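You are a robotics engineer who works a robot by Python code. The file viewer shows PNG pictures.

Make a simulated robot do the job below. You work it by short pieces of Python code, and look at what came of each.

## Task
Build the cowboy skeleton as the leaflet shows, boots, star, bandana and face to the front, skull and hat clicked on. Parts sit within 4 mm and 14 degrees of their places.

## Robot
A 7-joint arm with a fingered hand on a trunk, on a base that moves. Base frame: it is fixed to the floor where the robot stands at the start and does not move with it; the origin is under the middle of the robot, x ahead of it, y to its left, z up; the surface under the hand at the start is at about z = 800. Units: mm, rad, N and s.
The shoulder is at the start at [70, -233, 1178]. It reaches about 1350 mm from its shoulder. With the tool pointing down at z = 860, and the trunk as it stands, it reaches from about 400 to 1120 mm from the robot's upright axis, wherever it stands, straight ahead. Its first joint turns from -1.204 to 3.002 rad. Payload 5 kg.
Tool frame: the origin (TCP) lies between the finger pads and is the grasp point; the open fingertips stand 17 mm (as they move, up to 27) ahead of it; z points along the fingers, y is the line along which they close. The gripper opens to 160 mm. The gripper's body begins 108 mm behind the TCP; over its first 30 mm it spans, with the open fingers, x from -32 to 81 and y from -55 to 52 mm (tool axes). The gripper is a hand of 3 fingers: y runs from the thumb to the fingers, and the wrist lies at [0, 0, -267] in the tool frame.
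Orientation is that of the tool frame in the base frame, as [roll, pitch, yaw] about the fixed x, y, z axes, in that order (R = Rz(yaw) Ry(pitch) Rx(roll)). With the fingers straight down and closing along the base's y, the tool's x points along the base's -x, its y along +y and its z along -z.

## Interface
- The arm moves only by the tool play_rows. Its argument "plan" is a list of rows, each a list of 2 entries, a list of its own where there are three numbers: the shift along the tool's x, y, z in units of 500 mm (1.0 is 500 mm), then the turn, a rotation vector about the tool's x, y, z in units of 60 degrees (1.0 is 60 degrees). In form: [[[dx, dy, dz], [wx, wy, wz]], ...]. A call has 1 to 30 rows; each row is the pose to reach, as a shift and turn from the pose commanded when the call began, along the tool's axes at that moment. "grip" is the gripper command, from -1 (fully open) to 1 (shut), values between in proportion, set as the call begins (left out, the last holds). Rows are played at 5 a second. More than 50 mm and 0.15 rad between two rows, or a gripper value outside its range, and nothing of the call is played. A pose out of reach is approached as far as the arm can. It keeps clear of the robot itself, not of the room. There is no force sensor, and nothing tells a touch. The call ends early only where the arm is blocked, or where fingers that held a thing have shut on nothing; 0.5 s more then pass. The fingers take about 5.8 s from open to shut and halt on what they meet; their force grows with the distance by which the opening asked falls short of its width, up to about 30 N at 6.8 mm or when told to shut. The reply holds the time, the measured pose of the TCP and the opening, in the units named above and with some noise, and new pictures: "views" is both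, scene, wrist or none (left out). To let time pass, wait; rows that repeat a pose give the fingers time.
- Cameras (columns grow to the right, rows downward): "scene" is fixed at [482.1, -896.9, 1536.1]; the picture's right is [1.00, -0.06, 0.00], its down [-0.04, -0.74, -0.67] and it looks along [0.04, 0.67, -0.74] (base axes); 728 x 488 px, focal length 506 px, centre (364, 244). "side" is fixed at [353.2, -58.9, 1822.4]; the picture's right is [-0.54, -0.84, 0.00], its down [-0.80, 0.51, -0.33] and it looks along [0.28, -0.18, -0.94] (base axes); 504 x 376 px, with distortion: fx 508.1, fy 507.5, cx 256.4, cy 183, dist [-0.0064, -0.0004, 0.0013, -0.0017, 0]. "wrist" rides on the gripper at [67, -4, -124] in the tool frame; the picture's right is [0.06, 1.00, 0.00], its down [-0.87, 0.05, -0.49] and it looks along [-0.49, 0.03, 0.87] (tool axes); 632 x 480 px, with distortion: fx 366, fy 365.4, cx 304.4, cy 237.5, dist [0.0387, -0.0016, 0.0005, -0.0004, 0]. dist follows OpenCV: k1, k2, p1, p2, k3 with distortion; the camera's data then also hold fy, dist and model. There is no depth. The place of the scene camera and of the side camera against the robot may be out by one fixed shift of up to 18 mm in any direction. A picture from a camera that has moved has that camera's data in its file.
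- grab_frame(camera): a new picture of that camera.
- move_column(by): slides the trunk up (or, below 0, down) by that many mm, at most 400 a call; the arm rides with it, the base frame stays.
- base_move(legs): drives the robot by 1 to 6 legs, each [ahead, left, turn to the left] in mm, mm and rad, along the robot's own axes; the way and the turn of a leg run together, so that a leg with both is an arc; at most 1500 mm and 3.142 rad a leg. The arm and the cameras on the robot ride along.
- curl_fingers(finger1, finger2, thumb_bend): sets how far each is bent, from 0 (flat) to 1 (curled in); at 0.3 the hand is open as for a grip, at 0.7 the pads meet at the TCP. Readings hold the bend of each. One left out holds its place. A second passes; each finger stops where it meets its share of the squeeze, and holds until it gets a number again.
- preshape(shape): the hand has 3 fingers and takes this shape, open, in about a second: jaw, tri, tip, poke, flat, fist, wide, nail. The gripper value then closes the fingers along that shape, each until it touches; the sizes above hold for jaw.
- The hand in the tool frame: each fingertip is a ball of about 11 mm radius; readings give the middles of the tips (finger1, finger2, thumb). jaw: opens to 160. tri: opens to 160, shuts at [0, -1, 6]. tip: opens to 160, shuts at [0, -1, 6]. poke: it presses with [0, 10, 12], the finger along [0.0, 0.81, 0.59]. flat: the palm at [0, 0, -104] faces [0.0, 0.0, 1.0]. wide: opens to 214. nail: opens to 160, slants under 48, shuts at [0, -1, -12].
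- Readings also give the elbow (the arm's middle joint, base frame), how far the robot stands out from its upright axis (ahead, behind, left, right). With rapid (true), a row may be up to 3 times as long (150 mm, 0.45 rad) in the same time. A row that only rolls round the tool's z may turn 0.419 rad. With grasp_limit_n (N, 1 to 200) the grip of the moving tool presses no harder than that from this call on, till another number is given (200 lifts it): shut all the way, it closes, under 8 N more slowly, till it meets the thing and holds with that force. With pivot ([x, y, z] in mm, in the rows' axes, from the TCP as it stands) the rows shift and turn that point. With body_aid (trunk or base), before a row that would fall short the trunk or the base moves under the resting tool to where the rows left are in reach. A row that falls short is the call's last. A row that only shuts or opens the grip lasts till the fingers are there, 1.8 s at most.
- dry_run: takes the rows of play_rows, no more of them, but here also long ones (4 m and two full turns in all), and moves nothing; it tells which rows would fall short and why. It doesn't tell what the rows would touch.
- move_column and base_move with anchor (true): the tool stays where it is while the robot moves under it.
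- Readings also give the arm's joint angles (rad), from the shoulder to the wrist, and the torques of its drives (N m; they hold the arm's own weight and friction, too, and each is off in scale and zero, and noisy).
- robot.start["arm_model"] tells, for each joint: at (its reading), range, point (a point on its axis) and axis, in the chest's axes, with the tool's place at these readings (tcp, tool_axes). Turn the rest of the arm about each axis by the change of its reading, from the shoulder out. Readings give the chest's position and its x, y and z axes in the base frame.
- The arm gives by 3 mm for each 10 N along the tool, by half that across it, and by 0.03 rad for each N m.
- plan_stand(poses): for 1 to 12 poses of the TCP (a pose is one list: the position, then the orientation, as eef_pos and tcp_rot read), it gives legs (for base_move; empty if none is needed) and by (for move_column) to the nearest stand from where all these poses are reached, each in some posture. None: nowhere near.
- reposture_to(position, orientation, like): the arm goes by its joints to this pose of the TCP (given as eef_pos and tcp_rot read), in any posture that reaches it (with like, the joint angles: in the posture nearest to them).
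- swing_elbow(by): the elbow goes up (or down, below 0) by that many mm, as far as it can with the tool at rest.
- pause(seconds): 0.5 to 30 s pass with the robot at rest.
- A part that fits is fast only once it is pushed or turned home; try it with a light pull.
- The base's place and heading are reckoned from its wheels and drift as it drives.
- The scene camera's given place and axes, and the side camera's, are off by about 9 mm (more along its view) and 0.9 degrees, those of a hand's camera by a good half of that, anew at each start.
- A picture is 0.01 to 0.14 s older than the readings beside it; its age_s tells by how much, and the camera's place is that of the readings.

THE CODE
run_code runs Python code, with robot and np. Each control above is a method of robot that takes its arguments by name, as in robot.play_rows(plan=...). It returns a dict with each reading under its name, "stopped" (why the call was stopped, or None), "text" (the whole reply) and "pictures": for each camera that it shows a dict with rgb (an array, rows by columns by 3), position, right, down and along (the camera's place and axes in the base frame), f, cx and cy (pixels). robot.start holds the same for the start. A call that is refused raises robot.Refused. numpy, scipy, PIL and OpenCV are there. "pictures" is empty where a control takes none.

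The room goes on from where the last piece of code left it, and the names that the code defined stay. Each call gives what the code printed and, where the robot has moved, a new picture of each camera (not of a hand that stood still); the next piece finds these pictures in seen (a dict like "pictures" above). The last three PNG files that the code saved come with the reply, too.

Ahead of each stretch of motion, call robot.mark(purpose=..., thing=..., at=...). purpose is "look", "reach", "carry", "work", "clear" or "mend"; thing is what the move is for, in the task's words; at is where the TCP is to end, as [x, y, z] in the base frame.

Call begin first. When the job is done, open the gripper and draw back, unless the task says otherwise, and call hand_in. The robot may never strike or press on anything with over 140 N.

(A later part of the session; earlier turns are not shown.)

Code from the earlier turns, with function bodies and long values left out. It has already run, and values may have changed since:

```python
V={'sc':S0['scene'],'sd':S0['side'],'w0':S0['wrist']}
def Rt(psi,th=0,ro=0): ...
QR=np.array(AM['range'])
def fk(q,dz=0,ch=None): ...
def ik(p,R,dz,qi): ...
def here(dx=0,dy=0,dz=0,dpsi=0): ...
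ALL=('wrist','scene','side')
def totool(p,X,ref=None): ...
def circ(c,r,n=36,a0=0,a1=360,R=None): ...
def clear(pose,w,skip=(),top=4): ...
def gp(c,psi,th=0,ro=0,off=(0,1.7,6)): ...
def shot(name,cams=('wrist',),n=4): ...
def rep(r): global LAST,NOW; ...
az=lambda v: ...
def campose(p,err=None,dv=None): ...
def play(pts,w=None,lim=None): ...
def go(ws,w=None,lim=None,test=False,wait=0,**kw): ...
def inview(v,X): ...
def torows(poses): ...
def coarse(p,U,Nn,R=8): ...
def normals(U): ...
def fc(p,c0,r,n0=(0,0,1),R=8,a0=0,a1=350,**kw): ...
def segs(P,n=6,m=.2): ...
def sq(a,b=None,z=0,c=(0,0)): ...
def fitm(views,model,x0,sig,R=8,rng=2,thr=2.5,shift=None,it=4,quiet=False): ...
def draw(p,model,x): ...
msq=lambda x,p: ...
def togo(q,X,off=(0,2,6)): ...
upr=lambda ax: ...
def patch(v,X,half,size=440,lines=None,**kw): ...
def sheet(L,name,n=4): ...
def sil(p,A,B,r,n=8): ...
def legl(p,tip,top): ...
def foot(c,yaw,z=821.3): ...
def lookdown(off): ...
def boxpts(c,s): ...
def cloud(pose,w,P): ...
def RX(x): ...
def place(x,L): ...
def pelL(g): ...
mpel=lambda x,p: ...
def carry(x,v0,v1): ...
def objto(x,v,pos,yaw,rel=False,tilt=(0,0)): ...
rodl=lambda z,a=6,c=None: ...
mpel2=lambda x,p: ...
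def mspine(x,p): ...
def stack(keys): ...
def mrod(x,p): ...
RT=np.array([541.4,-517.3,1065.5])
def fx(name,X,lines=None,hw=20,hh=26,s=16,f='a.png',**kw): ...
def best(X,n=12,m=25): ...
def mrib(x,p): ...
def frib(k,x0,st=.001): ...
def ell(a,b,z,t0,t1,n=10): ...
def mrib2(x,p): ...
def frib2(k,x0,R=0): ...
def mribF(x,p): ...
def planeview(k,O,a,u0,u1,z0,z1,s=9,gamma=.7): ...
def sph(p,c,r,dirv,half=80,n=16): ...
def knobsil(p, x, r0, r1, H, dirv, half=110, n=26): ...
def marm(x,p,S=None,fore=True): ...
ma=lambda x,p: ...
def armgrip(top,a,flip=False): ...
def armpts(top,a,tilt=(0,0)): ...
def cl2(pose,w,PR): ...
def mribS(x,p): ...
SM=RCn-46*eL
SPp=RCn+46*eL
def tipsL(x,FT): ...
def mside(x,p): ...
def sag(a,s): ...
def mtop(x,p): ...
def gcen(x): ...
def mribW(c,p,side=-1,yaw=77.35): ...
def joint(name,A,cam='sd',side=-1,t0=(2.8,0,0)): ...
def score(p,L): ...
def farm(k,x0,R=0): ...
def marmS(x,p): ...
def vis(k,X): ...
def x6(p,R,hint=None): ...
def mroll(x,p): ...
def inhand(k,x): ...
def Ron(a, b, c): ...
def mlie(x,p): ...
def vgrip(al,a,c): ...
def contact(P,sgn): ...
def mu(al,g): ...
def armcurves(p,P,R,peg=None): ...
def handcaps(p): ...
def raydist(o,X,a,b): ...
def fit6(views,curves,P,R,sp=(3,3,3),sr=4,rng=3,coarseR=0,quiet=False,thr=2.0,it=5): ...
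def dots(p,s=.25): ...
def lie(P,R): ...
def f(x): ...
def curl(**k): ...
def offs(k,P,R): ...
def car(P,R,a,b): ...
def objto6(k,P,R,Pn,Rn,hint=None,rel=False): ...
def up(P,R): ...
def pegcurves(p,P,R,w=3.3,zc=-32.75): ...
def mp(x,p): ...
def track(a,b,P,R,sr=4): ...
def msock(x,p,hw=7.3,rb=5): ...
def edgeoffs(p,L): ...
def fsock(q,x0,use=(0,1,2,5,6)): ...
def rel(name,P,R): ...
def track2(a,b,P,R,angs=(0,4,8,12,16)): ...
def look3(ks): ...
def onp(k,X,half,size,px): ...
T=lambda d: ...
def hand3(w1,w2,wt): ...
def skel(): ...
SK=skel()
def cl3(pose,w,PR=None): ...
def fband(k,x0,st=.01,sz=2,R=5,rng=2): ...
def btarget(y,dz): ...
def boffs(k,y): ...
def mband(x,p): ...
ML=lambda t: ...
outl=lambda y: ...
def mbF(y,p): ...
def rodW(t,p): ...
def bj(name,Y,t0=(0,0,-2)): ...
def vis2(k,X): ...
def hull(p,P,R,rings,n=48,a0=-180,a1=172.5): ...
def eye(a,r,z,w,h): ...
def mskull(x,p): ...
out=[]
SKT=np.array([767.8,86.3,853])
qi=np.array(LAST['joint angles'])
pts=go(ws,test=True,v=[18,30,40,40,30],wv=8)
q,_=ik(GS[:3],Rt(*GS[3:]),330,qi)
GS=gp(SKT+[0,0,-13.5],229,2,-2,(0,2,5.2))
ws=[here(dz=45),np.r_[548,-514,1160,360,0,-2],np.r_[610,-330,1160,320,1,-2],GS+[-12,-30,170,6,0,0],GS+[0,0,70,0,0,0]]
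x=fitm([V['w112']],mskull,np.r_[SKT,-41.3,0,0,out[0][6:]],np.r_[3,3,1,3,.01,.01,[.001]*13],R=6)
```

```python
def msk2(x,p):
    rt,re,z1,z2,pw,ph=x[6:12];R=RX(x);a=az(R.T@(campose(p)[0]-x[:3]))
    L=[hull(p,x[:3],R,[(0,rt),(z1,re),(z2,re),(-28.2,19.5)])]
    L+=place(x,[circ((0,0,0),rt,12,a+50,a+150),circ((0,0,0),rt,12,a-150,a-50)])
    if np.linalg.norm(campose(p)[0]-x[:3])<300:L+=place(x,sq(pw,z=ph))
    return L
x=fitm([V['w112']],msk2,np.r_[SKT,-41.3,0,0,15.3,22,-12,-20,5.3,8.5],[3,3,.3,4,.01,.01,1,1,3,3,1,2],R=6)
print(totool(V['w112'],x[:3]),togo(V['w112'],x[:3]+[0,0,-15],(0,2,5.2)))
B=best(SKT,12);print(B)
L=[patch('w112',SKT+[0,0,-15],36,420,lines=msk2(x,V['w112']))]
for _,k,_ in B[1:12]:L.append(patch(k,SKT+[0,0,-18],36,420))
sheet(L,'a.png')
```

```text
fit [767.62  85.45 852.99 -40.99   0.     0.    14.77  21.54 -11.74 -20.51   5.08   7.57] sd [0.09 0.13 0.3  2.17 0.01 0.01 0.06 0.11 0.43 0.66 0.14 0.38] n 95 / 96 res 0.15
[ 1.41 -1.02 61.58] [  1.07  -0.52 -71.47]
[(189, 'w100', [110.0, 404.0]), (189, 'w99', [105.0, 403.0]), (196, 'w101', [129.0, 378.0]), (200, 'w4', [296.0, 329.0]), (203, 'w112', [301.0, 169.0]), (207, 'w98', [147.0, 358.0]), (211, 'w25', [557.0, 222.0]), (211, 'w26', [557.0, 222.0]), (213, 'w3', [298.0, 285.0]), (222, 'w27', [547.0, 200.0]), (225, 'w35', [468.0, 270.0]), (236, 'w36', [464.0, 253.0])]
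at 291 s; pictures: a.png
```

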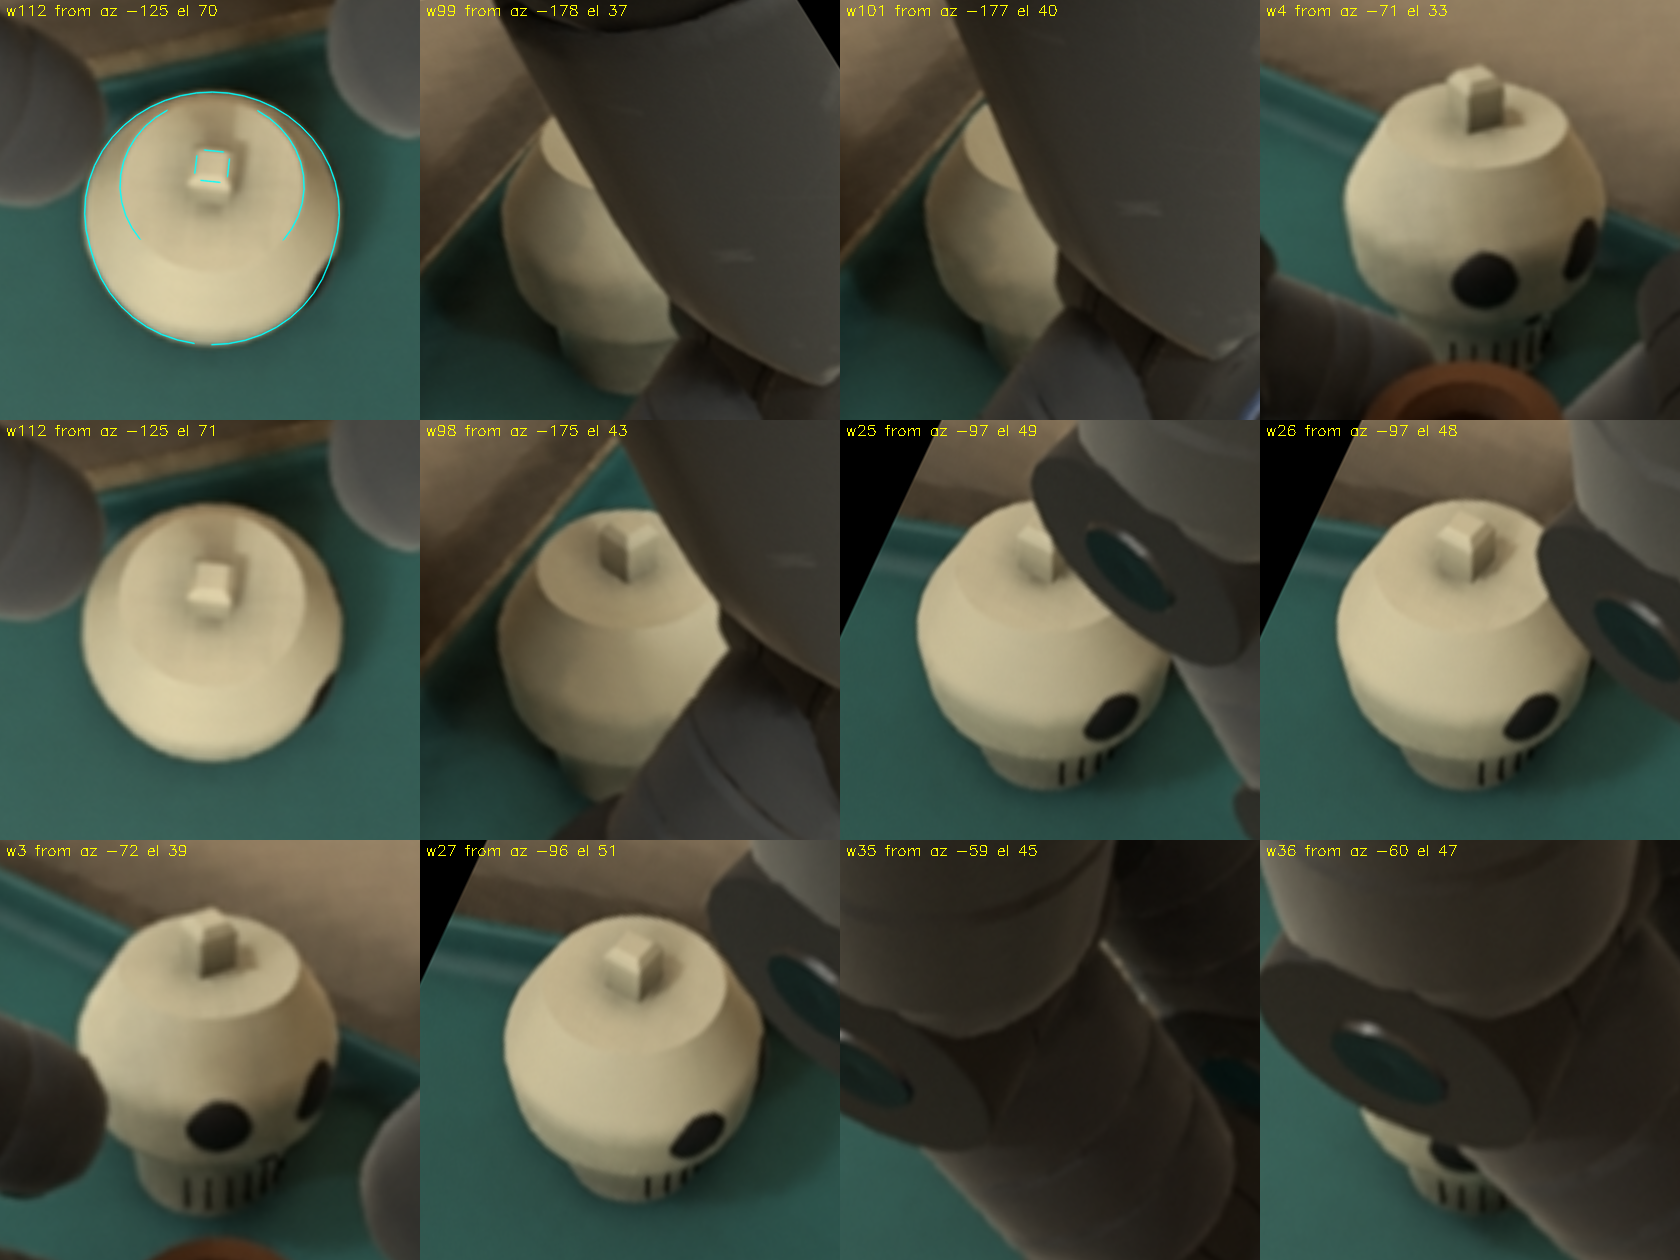

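```python
d=togo(V['w112'],x[:3]+[0,0,-15.3],(0,2,5.2))
go([here(d[0],d[1],-30),here(*d)],w=57,v=[7,10],wait=0)
shot('113',ALL)
x113=fitm([V['w113']],msk2,np.r_[x[:6],14.8,22,-15.5,-16.5,5.1,7.8],[3,3,2,4,.01,.01,.01,.5,2,2,.5,1],R=5)
print(totool(V['w113'],x113[:3]),togo(V['w113'],x113[:3]+[0,0,-15.3],(0,2,5.2)))
sheet([patch('w113',SKT+[0,0,-15],45,700,lines=msk2(x113,V['w113'])),patch('sc113',SKT+[0,0,-15],60,700,gamma=.7,lines=msk2(x113,V['sc113']))],'a.png')
```

```text
t 293.0 stop None tcp [770.6   85.74 841.28] d [ 0.21  1.53 -1.58] drot [-0.23  0.14 -0.12] w 56.6 meas-cam [-1.   -1.44  0.92]
  tips [[14.4, 39.7, 6.3], [-15.1, 39.1, 6.3], [0.7, -39.4, 5.6]] q [1.384, 0.141, -1.984, 1.333, -1.061, -0.063, 0.356] tq [60.7, -0.71, 17.0, 2.55, 0.11, -0.15, 0.01] chest [8.6, -2.7, 1519.1]
fit [767.72  86.15 851.53 -41.2    0.     0.    14.8   21.66 -12.57 -16.47   4.47   8.61] sd [0.07 0.1  0.2  1.85 0.01 0.01 0.01 0.09 0.3  0.99 0.08 0.13] n 95 / 96 res 0.23
[  1.27   2.79 -10.2 ] [-1.34 -1.13  0.07]
at 293 s; pictures: scene, wrist, side, a.png
```

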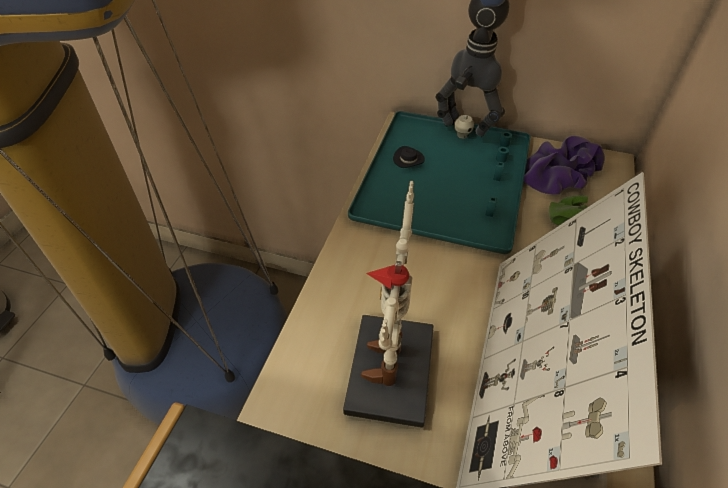

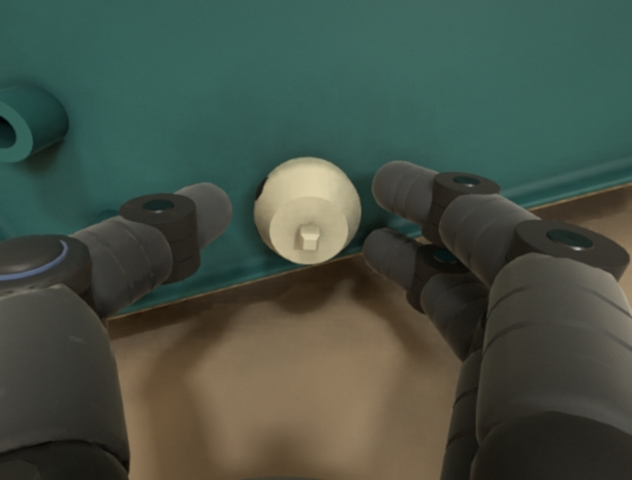

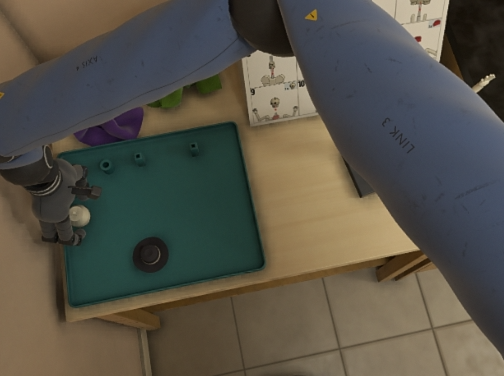

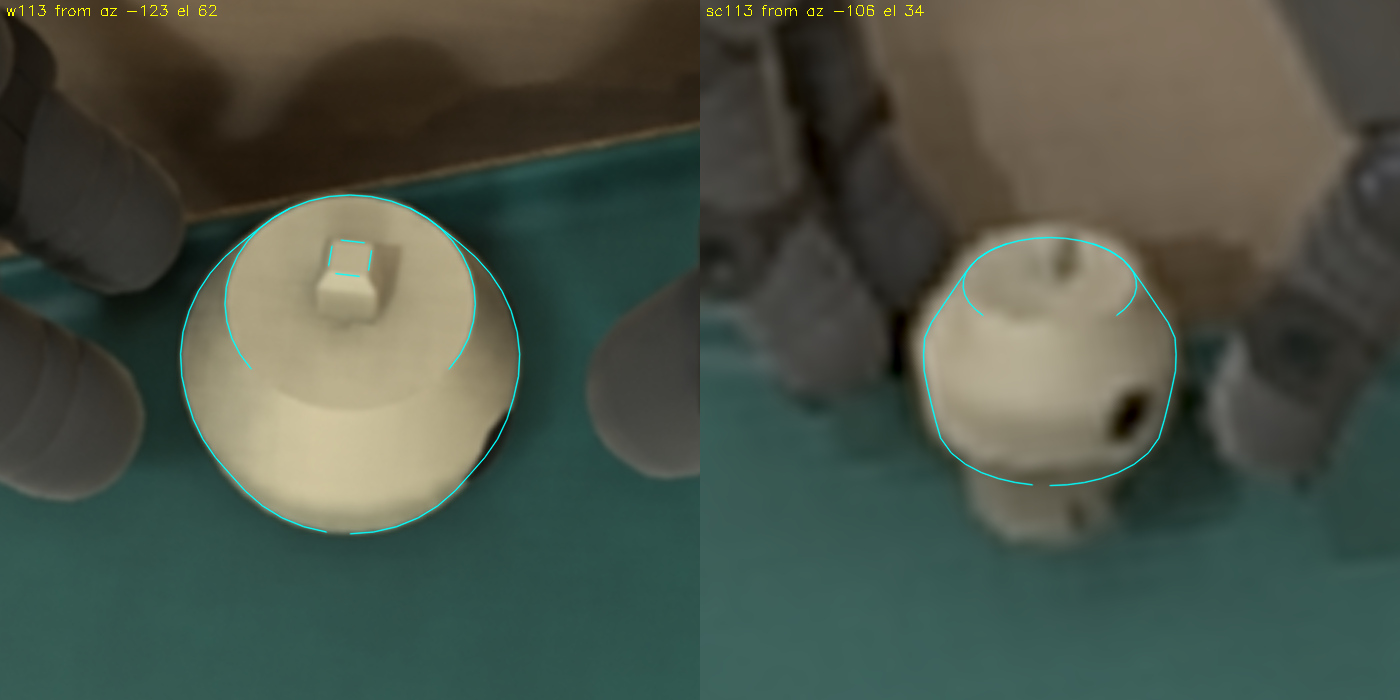

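```python
play([here(-1.2,-1.0,0.3)]*6,w=35.5,lim=5)
shot('114',ALL)
SP=x113[6:].copy()
def fsk(k,x0,st=3,R=4):
    y=fitm([V[k]],msk2,np.r_[x0[:6],SP],[3,3,2,4,st,st]+[.001]*6,R=R);print('  in tool',totool(V[k],y[:3]),'axis',RX(y)[:,2]@V[k]['Rm']);return y
x114=fsk('w114',x113)
sheet([patch('w114',SKT+[0,0,-15],45,700,lines=msk2(x114,V['w114'])),patch('sc114',SKT+[0,0,-15],60,700,gamma=.7,lines=msk2(x114,V['sc114']))],'a.png')
```

```text
t 294.6 stop None tcp [769.55  83.22 841.75] d [ 0.35  0.01 -1.4 ] drot [-0.23  0.04 -0.14] w 38.2 meas-cam [0.15 1.08 0.15]
  tips [[14.2, 27.7, 5.6], [-15.0, 28.4, 5.9], [-0.7, -30.7, 3.4]] q [1.384, 0.145, -1.984, 1.339, -1.061, -0.065, 0.356] tq [60.26, -1.36, 16.74, 2.01, 0.07, -0.06, -0.07] chest [8.6, -2.8, 1519.1]
fit [769.05  83.96 852.18 -41.55   0.32   0.4   14.8   21.66 -12.57 -16.47   4.47   8.61] sd [0.07 0.1  0.17 1.89 0.16 0.17 0.   0.   0.   0.   0.   0.  ] n 95 / 96 res 0.23
  in tool [ -0.56   1.2  -10.38] axis [-0.03  0.02 -1.  ]
at 295 s; pictures: scene, wrist, side, a.png
```

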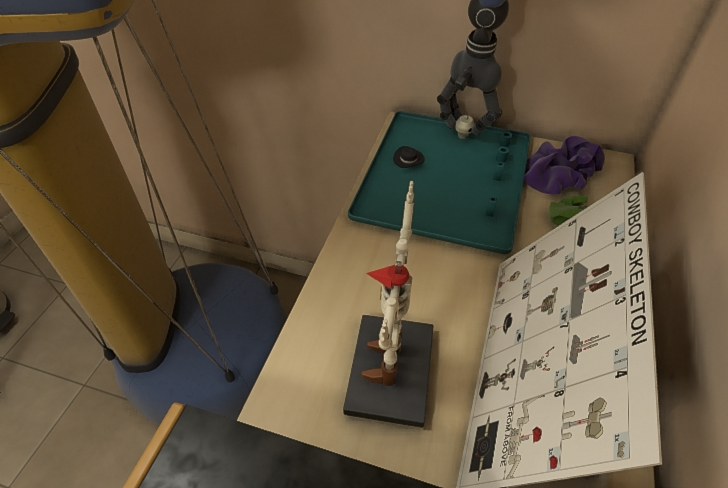

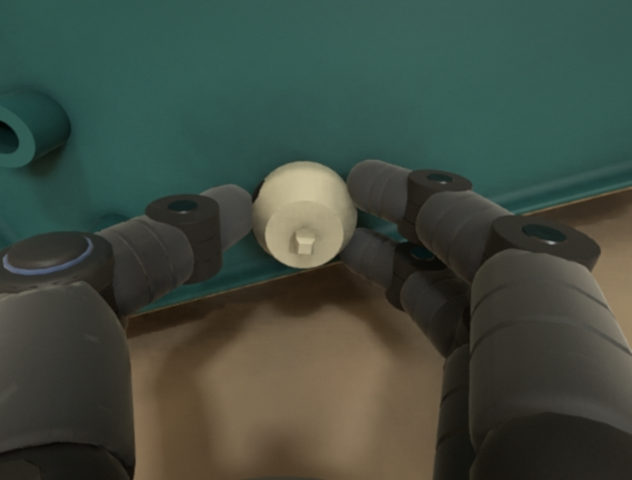

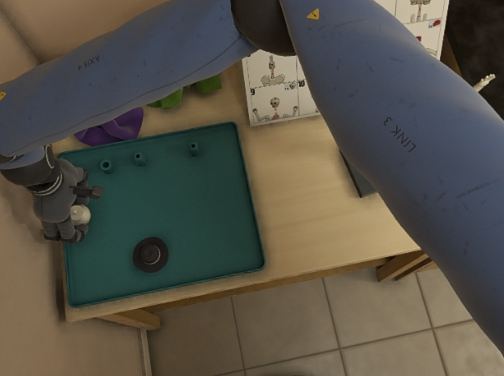

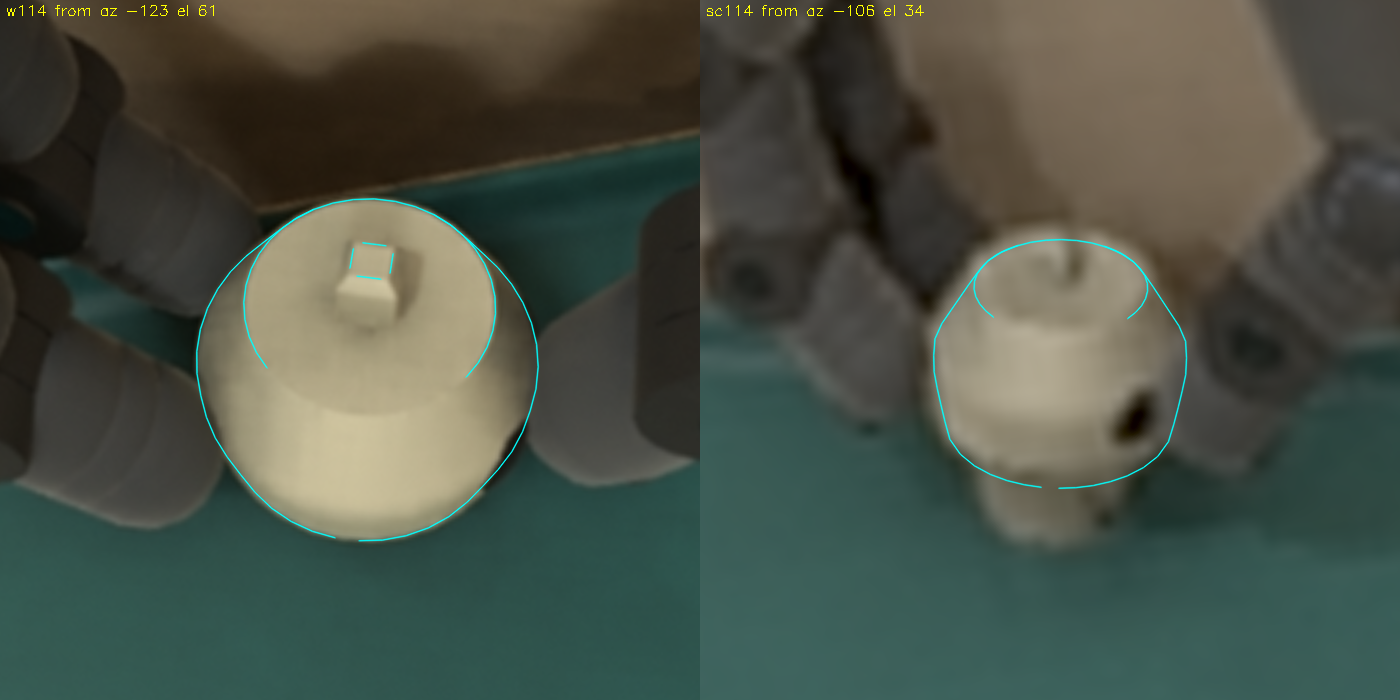

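```python
HV=objto(x114,V['w114'],RT+[0,0,2+46+9],FRONT-360)
print(HV)
robot.mark(purpose='carry',thing='skull',at=list(HV[:3]-[0,0,27]))
go([here(-3,-8,35)],v=14)
shot('115');x115=fsk('w115',carry(x114,V['w114'],V['w115']))
assert np.linalg.norm(totool(V['w115'],x115[:3])-totool(V['w114'],x114[:3]))<1.5
HV=objto(x115,V['w115'],RT+[0,0,2+46+9],FRONT-360);print(HV)
ws=[here(-25,-75,140,-12),np.r_[640,-270,1175,140,2,-2],HV+[8,15,62,3,0,0],HV]
pts=go(ws,test=True,v=[34,36,32,16],wv=7.8)
print([cl3(p,38)[0] for p in pts[-16:]]);print([clear(p,38,skip=('skull','rod','rib','ribtop','ribs'),top=1)[0] for p in pts[:8]])
print([round(float((np.linalg.norm(SK[0]-(p[:3]-[0,0,22]),axis=1)-SK[1]).min()-20),1) for p in pts[-16:]])
print([cl3(HV-[0,0,z,0,0,0],w) for z in(27,35) for w in (38,57)])
```

```text
Traceback (most recent call last):
  File "code172", line 1, in <module>
    HV=objto(x114,V['w114'],RT+[0,0,2+46+9],FRONT-360)
                                            ^^^^^
NameError: name 'FRONT' is not defined
at 295 s; pictures: none, as the robot has not moved
```

```python
FRONT=167.3
HV=objto(x114,V['w114'],RT+[0,0,2+46+9],FRONT-360)
print(HV)
robot.mark(purpose='carry',thing='skull',at=list(HV[:3]-[0,0,27]))
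go([here(-3,-8,35)],v=14)
shot('115');x115=fsk('w115',carry(x114,V['w114'],V['w115']))
assert np.linalg.norm(totool(V['w115'],x115[:3])-totool(V['w114'],x114[:3]))<1.5
HV=objto(x115,V['w115'],RT+[0,0,2+46+9],FRONT-360);print(HV)
ws=[here(-25,-75,140,-12),np.r_[640,-270,1175,140,2,-2],HV+[8,15,62,3,0,0],HV]
pts=go(ws,test=True,v=[34,36,32,16],wv=7.8)
print([cl3(p,38)[0] for p in pts[-16:]]);print([clear(p,38,skip=('skull','rod','rib','ribtop','ribs'),top=1)[0] for p in pts[:8]])
print([round(float((np.linalg.norm(SK[0]-(p[:3]-[0,0,22]),axis=1)-SK[1]).min()-20),1) for p in pts[-16:]])
print([cl3(HV-[0,0,z,0,0,0],w) for z in(27,35) for w in (38,57)])
```

```text
[ 540.52 -516.88 1112.08   77.74    1.82   -1.36]
t 295.9 stop None tcp [765.28  75.48 877.76] d [-0.92  0.27 -0.4 ] drot [-0.13  0.04 -0.07] w 38.0 meas-cam [ 0.02 -0.78  0.74]
  tips [[14.2, 27.7, 5.6], [-15.0, 28.4, 5.9], [-0.7, -30.7, 3.4]] q [1.421, 0.176, -1.96, 1.407, -1.096, -0.065, 0.384] tq [60.09, -0.78, 17.63, 2.48, -0.04, -0.01, -0.07] chest [8.4, -3.0, 1519.1]
fit [764.82  76.17 888.2  -41.34   0.22   0.34  14.8   21.66 -12.57 -16.47   4.47   8.61] sd [0.07 0.1  0.18 1.94 0.16 0.18 0.   0.   0.   0.   0.   0.  ] n 94 / 96 res 0.21
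  in tool [ -0.56   1.15 -10.4 ] axis [-0.03  0.03 -1.  ]
[ 540.59 -516.91 1112.06   77.58    1.94   -1.54]
29 rows: every row is in reach
[154.8, 141.5, 124.4, 101.6, 80.1, 64.1, 54.7, 56.3, 64.4, 73.7, 85.5, 77.9, 63.8, 50.3, 40.9, 38.0]
[(38.0, 'wall', 'f-15m'), (48.7, 'wall', 'f-15m'), (63.1, 'wall', 'f-15m'), (77.6, 'wall', 'f-15m'), (92.2, 'wall', 'f-15m'), (109.2, 'wall', 'f-15m'), (132.0, 'wall', 'f-15m'), (156.6, 'wall', 'f-15m')]
[182.6, 158.2, 134.7, 108.2, 82.1, 58.0, 40.3, 32.4, 39.7, 57.7, 64.0, 49.8, 34.3, 18.8, 7.4, 3.6]
[(19.9, 'td'), (28.3, 'f15d'), (17.0, 'td'), (25.7, 'f15d')]
at 296 s; pictures: scene, wrist, side
```

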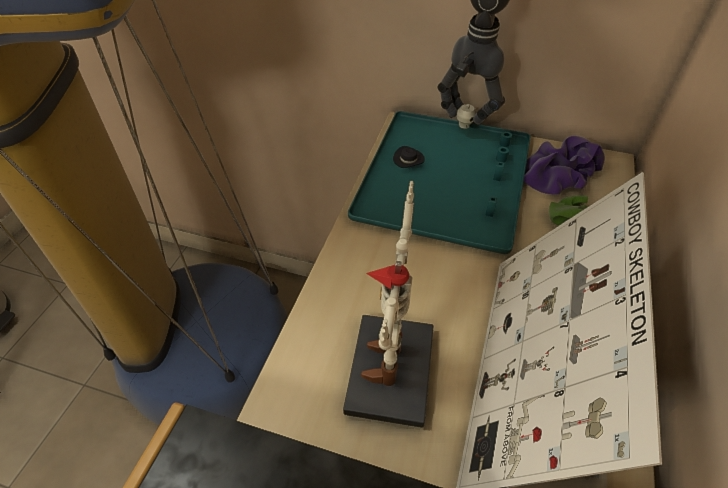

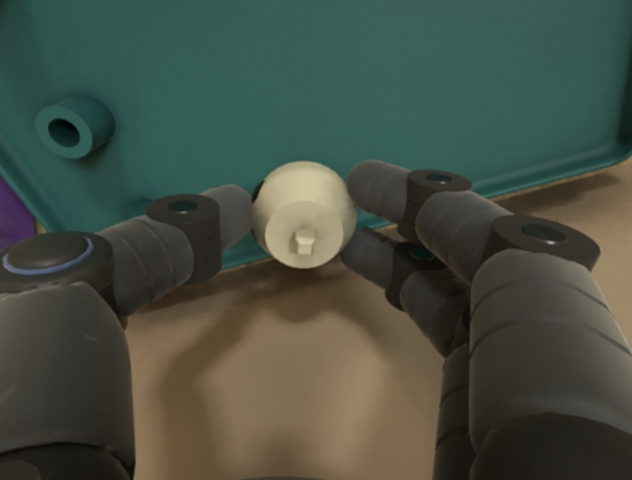

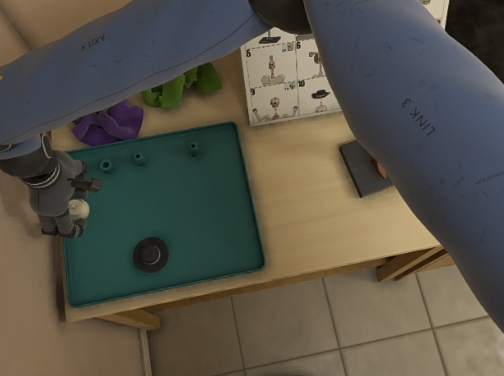

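```python
ws=[here(-25,-75,140,-12),np.r_[640,-270,1175,140,2,-2],HV+[10,30,62,5,0,0],HV+[0,0,37,0,0,0]]
go(ws,v=[34,36,32,16],wv=7.8)
shot('116',ALL);x116=fsk('w116',carry(x115,V['w115'],V['w116']))
sheet([patch(k+'116',RT+[0,0,40],70,560,gamma=.8,lines=msk2(x116-np.r_[0,0,2,[0]*9],V[k+'116'])+rodW(np.zeros(3),0)) for k in('sc','sd')]+[patch('w116',RT,25,560,lines=rodW(np.r_[0,0,2],0))],'a.png')
```

```text
t 301.7 stop None tcp [ 539.04 -517.54 1147.9 ] d [-1.55 -0.64 -1.17] drot [ 0.09  0.24 -0.05] w 37.8 meas-cam [ 0.56 -0.76  0.5 ]
  tips [[14.2, 27.7, 5.6], [-15.0, 27.4, 6.1], [-0.7, -30.7, 3.4]] q [2.046, 1.354, -2.133, 2.192, -1.454, -0.019, 2.599] tq [27.45, -18.37, 16.74, 1.35, -0.06, -0.19, -0.06] chest [4.4, -9.9, 1518.9]
fit [ 539.89 -517.99 1158.2   166.77   -0.27   -0.01   14.8    21.66  -12.57  -16.47    4.47    8.61] sd [0.03 0.12 0.18 1.92 0.17 0.17 0.   0.   0.   0.   0.   0.  ] n 95 / 96 res 0.26
  in tool [ -0.6    1.15 -10.27] axis [-0.03  0.02 -1.  ]
at 302 s; pictures: scene, wrist, side, a.png
```

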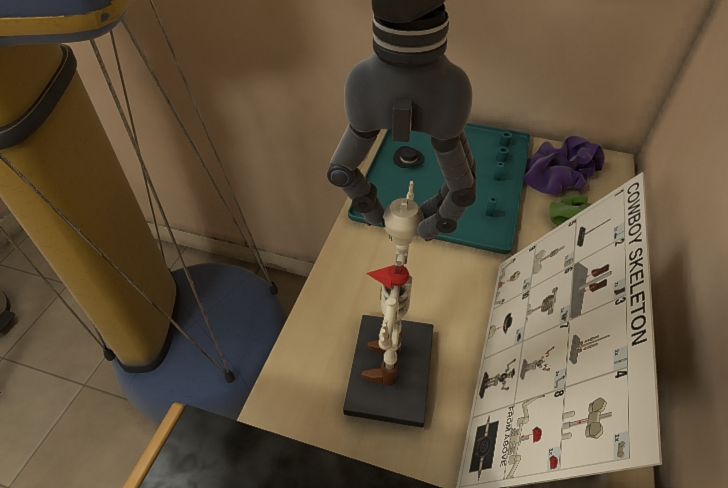

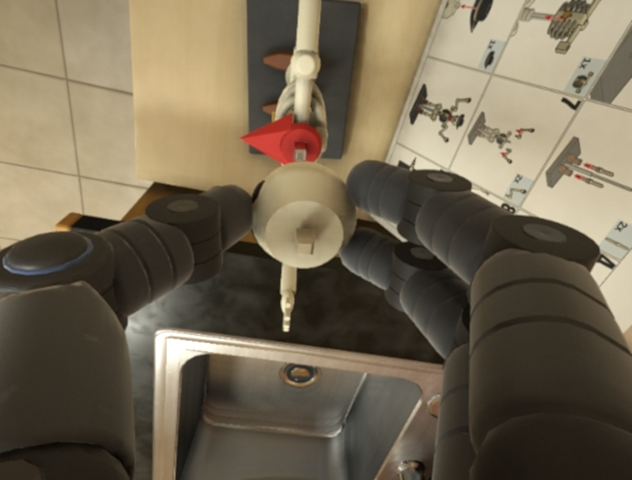

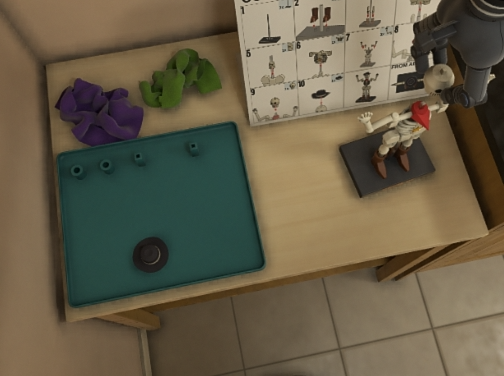

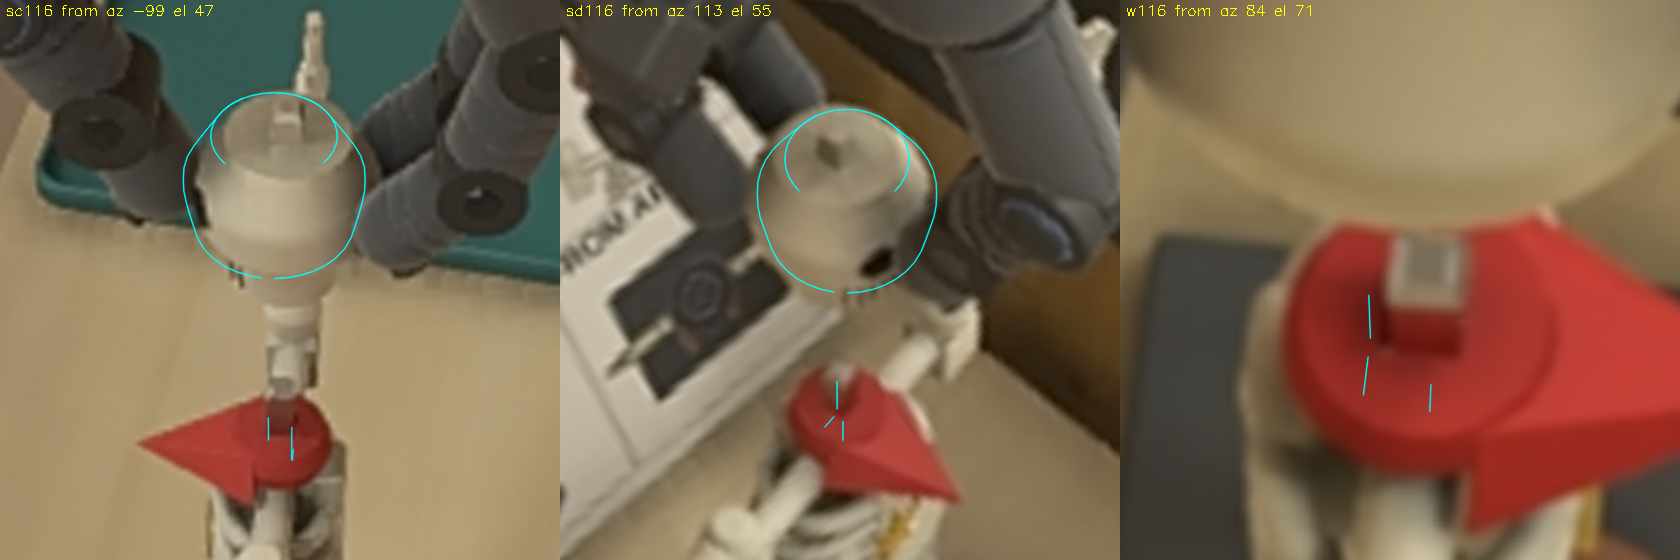

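```python
def mskF(x,p):
    R=RX(x);a=az(R.T@(campose(p)[0]-x[:3]));g=x[6]
    L=[hull(p,x[:3],R,[(g*.7,14.8+g),(-12.6,21.66+g),(-16.5,21.66+g),(-28.2-g*.7,19.5+g)])]
    return L+[hull(p,x[:3],R,[(-29,15+g),(-45.8-g*.7,13+g)],10,150,210)]
def fskF(name,x0,st=.01,thr=2):
    y=fitm([V['sc'+name],V['sd'+name]],mskF,np.r_[x0[:6],.3],[3,3,3,.01,st,st,.3],R=0,rng=3,thr=thr)
    b=y[:3]-46*RX(y)[:,2];print('  bottom-RT',b-RT);return y
y116=fskF('116',x116+np.r_[2,0,-1,[0]*9])
r=fitm([V['w116']],lambda x,p:place(np.r_[x[:4],0,0],sq(6.8,z=-2)[1:]+sq(6.8,z=-2)[:1]),np.r_[RT+[-2,0,1],167.3],[3,3,.01,5],R=0,rng=3)
print('wrist: skull-rod',x116[:3]-46*RX(x116)[:,2]-r[:3])
sheet([patch(k+'116',RT+[0,0,40],60,560,gamma=.8,lines=mskF(y116,V[k+'116'])+place(np.r_[RT,167.3,0,0],sq(6.8,z=-2))) for k in('sc','sd')]+[patch('w116',RT,15,560,lines=place(np.r_[r,0,0],sq(6.8,z=-2)))],'a.png')
for S,a in ((SM,257.35),(SPp,77.35)):
    P,R=fit6([V['sc116'],V['sd116'],V['sc113']],armcurves,S+[0,0,18],RX(np.r_[0,0,0,a,sag(a,4)]));up(P,R);print(P-S)
y=fitm([V['sc116'],V['sd116']],mbF,np.r_[RT[:2],1048,167.3,0,0],[1,1,4,5,.01,.01],R=0,rng=2.5)
```

```text
fit [ 543.07 -517.97 1156.09  166.77   -0.27   -0.01    0.06] sd [0.11 0.11 0.13 0.01 0.01 0.01 0.05] n 116 / 116 res 0.35
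  bottom-RT [ 1.67 -0.89 44.59]
fit [ 538.95 -518.2  1066.5   167.92] sd [0.09 0.11 0.01 2.33] n 24 / 24 res 0.28
wrist: skull-rod [ 0.94 -0.01 45.71]
fit6 [ 529.87 -561.62 1049.3 ] drot [-0.94  0.18 -1.31] sd [0.13 0.36 0.56 0.12 0.16 0.18] n 299 res 0.32 score 189.0
yaw -104.0 sag 3.0 roll 0.0 top [ 529.87 -561.62 1049.3 ] tip [ 530.33 -559.87 1015.35]
[-1.85  0.01 13.43]
fit6 [ 551.8  -470.46 1051.68] drot [ 0.53 -0.61 -2.04] sd [0.14 0.14 0.23 0.24 0.19 0.21] n 460 res 0.49 score 259.0
yaw 75.3 sag 3.3 roll -0.5 top [ 551.8  -470.46 1051.68] tip [ 551.57 -472.45 1017.74]
[-0.06  1.41 15.81]
fit [ 540.85 -517.1  1048.85  166.74    0.     -0.  ] sd [0.18 0.23 0.17 0.6  0.01 0.01] n 72 / 72 res 0.11
at 302 s; pictures: a.png
```

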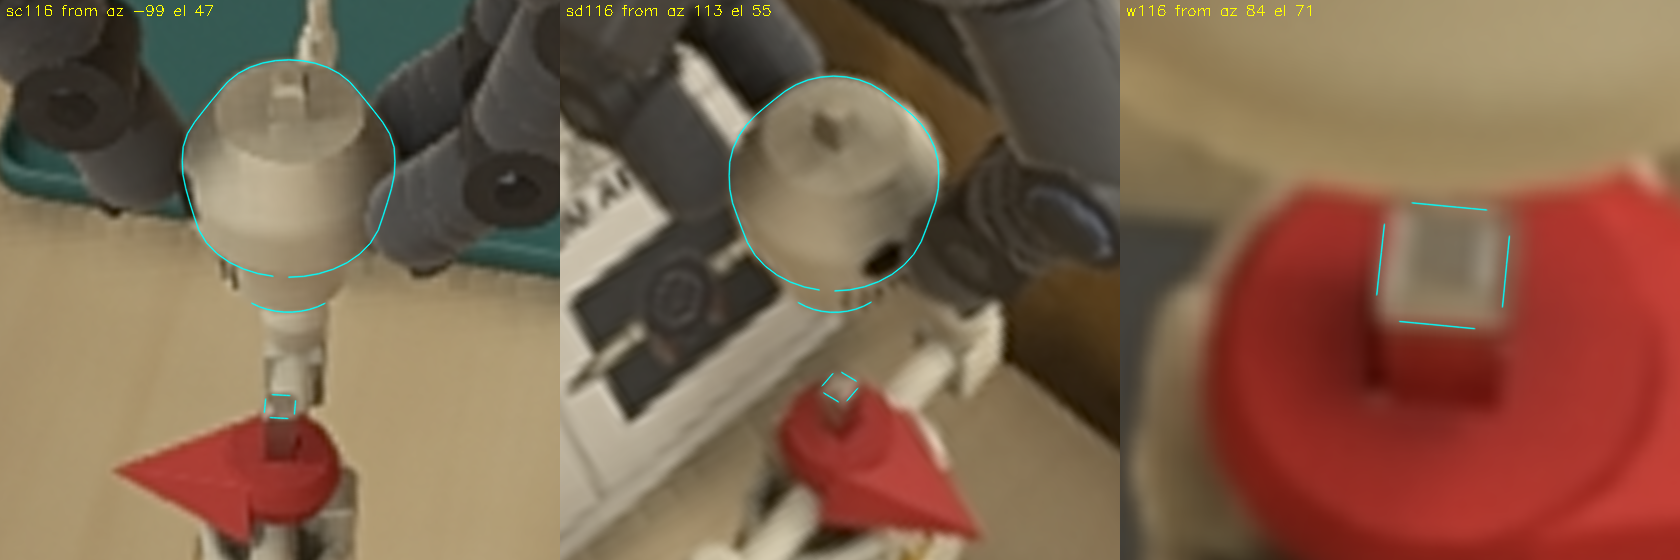

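```python
go([here(-1.3,0.45,-42,0.4)],v=12)
shot('117',ALL);x117=fsk('w117',carry(x116,V['w116'],V['w117']))
y117=fskF('117',y116+np.r_[-1.3,.45,-42,0,0,0,0])
def mbW(y,p):
    return place(y,[segs([(6.23,s*18.0,-12),(39.57,0,-12)],16,.1)[0][n:] for s,n in((1,9),(-1,6))])
def bW(k,y0): return fitm([V[k]],mbW,y0,[3,3,.01,.01,.01,.01],R=0,rng=3)
b116=bW('w116',np.r_[r[:2],1049.8,166.8,0,0]);b117=bW('w117',b116)
print('wrist: skull-rod',x117[:3]-46*RX(x117)[:,2]-(r[:3]+b117[:3]-b116[:3]))
sheet([patch(k+'117',RT+[0,0,20],45,560,gamma=.8,lines=mskF(y117,V[k+'117'])) for k in('sc','sd')]+[patch('w117',RT,55,560,lines=mbW(b117,0))],'a.png')
```

```text
t 303.3 stop None tcp [ 538.21 -516.62 1107.03] d [-1.08 -0.16 -0.03] drot [-0.05 -0.09  0.01] w 37.8 meas-cam [ 1.49 -0.48 -0.13]
  tips [[14.2, 27.7, 5.6], [-15.0, 27.4, 6.1], [-0.7, -30.7, 3.4]] q [1.967, 1.351, -2.149, 2.18, -1.381, -0.087, 2.581] tq [27.91, -14.78, 17.29, 1.91, -0.05, -0.31, -0.07] chest [4.7, -9.9, 1518.9]
fit [ 539.   -516.94 1117.43  165.63   -0.27   -0.21   14.8    21.66  -12.57  -16.47    4.47    8.61] sd [0.03 0.12 0.18 1.97 0.16 0.17 0.   0.   0.   0.   0.   0.  ] n 95 / 96 res 0.25
  in tool [ -0.51   1.14 -10.36] axis [-0.03  0.02 -1.  ]
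fit [ 542.17 -516.38 1113.45  166.77   -0.27   -0.01    0.14] sd [0.12 0.12 0.15 0.01 0.01 0.01 0.06] n 116 / 116 res 0.28
  bottom-RT [0.78 0.71 1.95]
fit [ 538.31 -518.53 1049.8   166.8    -0.      0.  ] sd [0.16 0.08 0.01 0.01 0.01 0.01] n 17 / 17 res 0.14
fit [ 538.09 -519.61 1049.8   166.8    -0.      0.  ] sd [0.13 0.07 0.01 0.01 0.01 0.01] n 17 / 17 res 0.09
wrist: skull-rod [0.44 2.13 4.93]
at 303 s; pictures: scene, wrist, side, a.png
```

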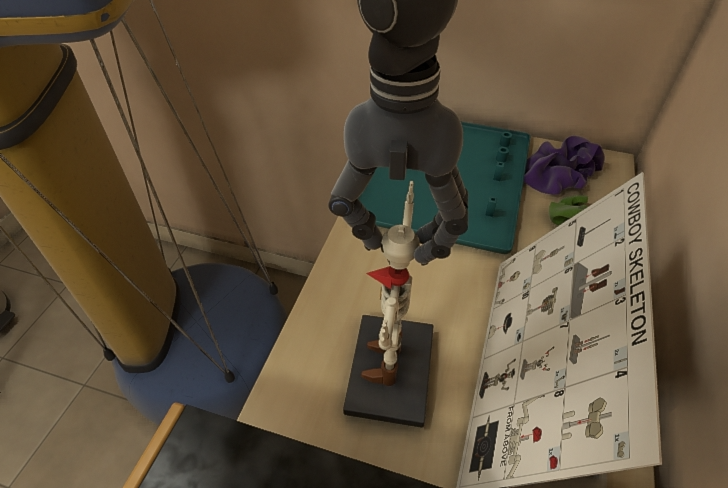

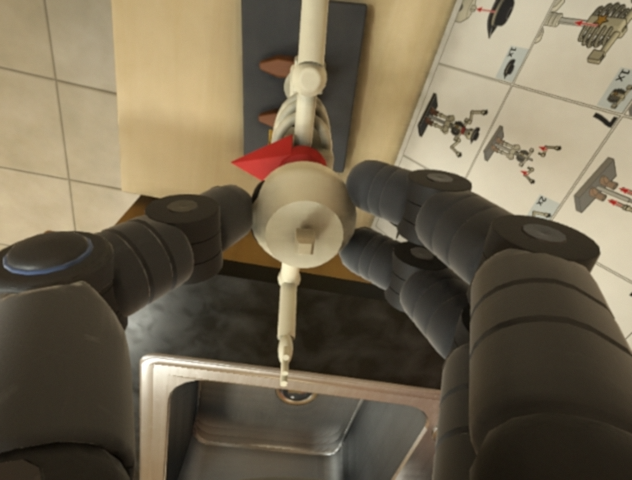

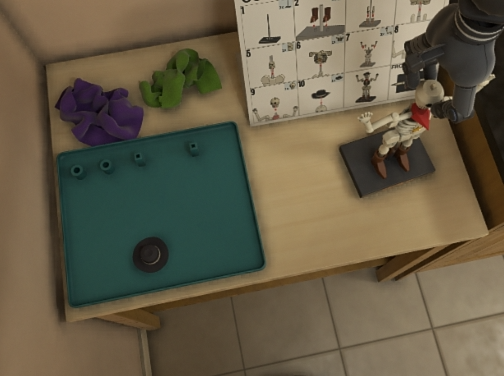

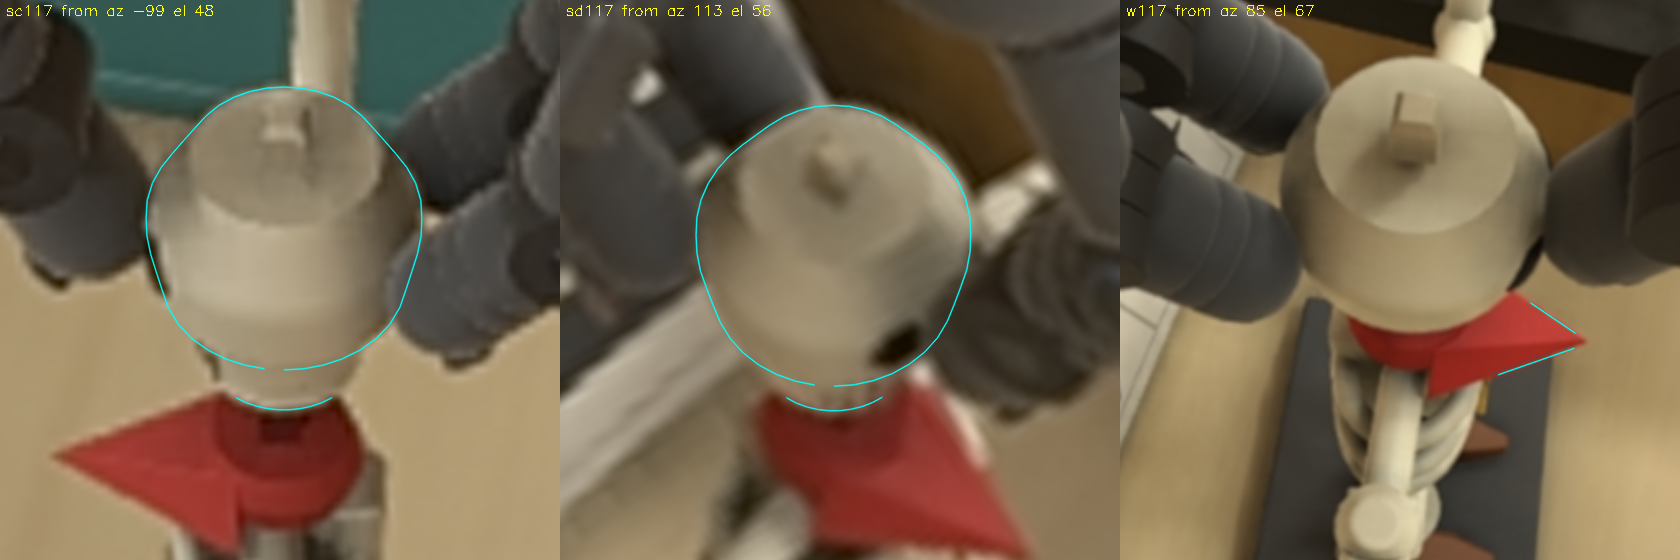

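```python
play([here(-.55,-.8,-1),here(-.55,-.8,-2.5),here(-.55,-.8,-4.5),here(-.55,-.8,-6.5),here(-.55,-.8,-8)])
shot('118',ALL);x118=fsk('w118',carry(x117,V['w117'],V['w118']))
y118=fskF('118',y117+np.r_[-.5,-.8,-8,0,0,0,0])
sheet([patch(k+'118',RT+[0,0,15],45,560,gamma=.8,lines=mskF(y118,V[k+'118'])) for k in('sc','sd')]+[patch('w118',RT,55,560)],'a.png')
```

```text
t 304.8 stop None tcp [ 539.01 -516.76 1097.68] d [ 0.27  0.49 -1.39] drot [ 0.16 -0.01 -0.  ] w 37.8 meas-cam [ 0.79 -0.94 -0.98]
  tips [[14.2, 27.7, 5.6], [-15.0, 27.4, 6.1], [-0.7, -30.7, 3.4]] q [1.981, 1.347, -2.187, 2.175, -1.356, -0.094, 2.574] tq [28.79, -15.55, 17.32, 1.79, -0.08, -0.32, -0.01] chest [4.5, -9.9, 1519.0]
fit [ 539.78 -517.26 1108.12  165.62    0.78    0.05   14.8    21.66  -12.57  -16.47    4.47    8.61] sd [0.03 0.12 0.18 1.87 0.16 0.17 0.   0.   0.   0.   0.   0.  ] n 95 / 96 res 0.21
  in tool [ -0.65   1.13 -10.4 ] axis [-0.04  0.03 -1.  ]
fit [ 542.   -517.77 1105.36  166.77   -0.27   -0.      0.16] sd [0.11 0.12 0.15 0.01 0.01 0.01 0.06] n 116 / 116 res 0.31
  bottom-RT [ 0.61 -0.69 -6.14]
at 305 s; pictures: scene, wrist, side, a.png
```

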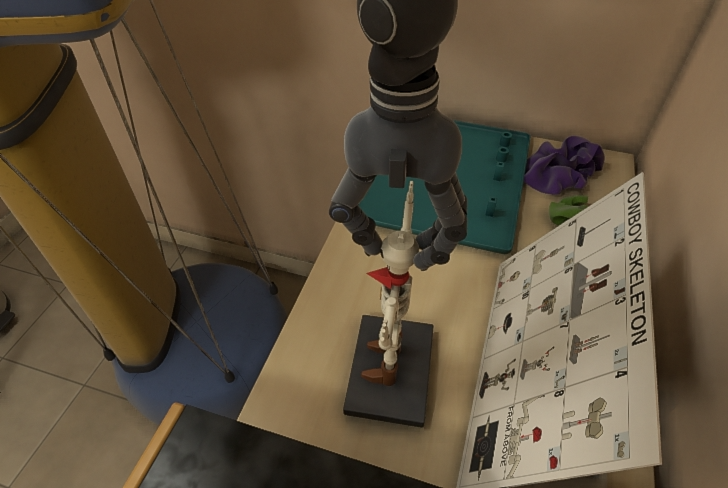

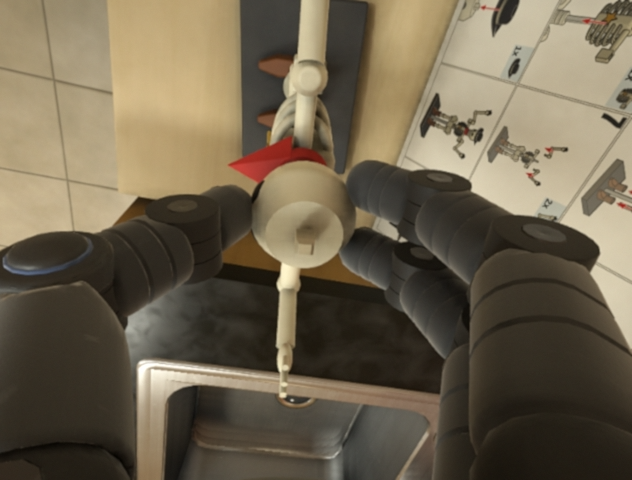

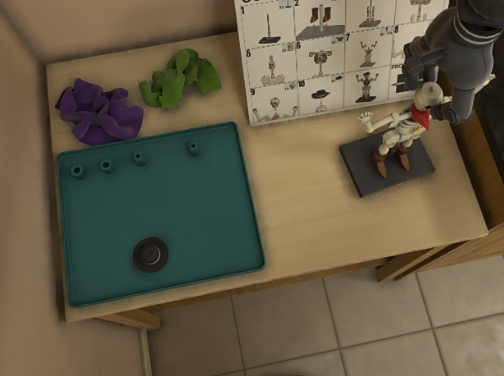

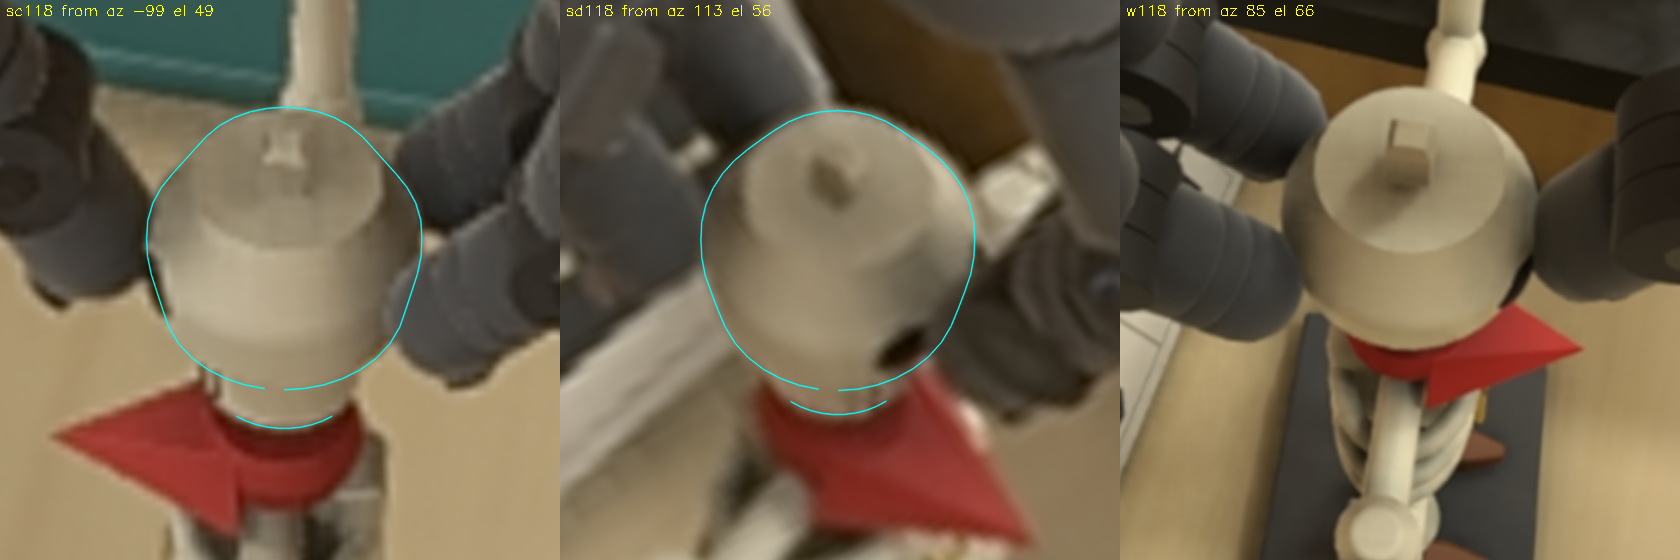

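```python
play([here(-.1,.3,-1.5),here(-.1,.3,-3.5),here(-.1,.3,-5.5),here(-.1,.3,-7.5),here(-.1,.3,-9)],w=33,lim=12)
shot('119',ALL);x119=fsk('w119',carry(x118,V['w118'],V['w119']))
y119=fskF('119',y118+np.r_[0,.3,-8.5,0,0,0,0])
sheet([patch(k+'119',RT+[0,0,10],45,560,gamma=.8,lines=mskF(y119,V[k+'119'])) for k in('sc','sd')]+[patch('w119',RT,55,560)],'a.png')
```

```text
t 306.1 stop None tcp [ 539.14 -517.25 1089.89] d [ 0.5  -0.29 -0.18] drot [-0.02 -0.12 -0.01] w 36.6 meas-cam [-0.54 -0.65  1.01]
  tips [[15.0, 26.5, 5.5], [-15.0, 27.4, 6.1], [0.3, -29.2, 3.9]] q [1.965, 1.344, -2.19, 2.169, -1.342, -0.106, 2.571] tq [28.59, -14.34, 17.0, 2.53, -0.16, -0.27, 0.04] chest [4.5, -9.9, 1519.0]
fit [ 540.05 -517.74 1100.48  166.21    0.62    0.01   14.8    21.66  -12.57  -16.47    4.47    8.61] sd [0.03 0.12 0.18 1.91 0.16 0.17 0.   0.   0.   0.   0.   0.  ] n 95 / 96 res 0.17
  in tool [ -0.65   1.3  -10.54] axis [-0.04  0.03 -1.  ]
fit [ 541.77 -517.56 1096.94  166.77   -0.27   -0.      0.1 ] sd [0.12 0.12 0.16 0.01 0.01 0.01 0.06] n 116 / 116 res 0.33
  bottom-RT [  0.38  -0.48 -14.56]
at 306 s; pictures: scene, wrist, side, a.png
```

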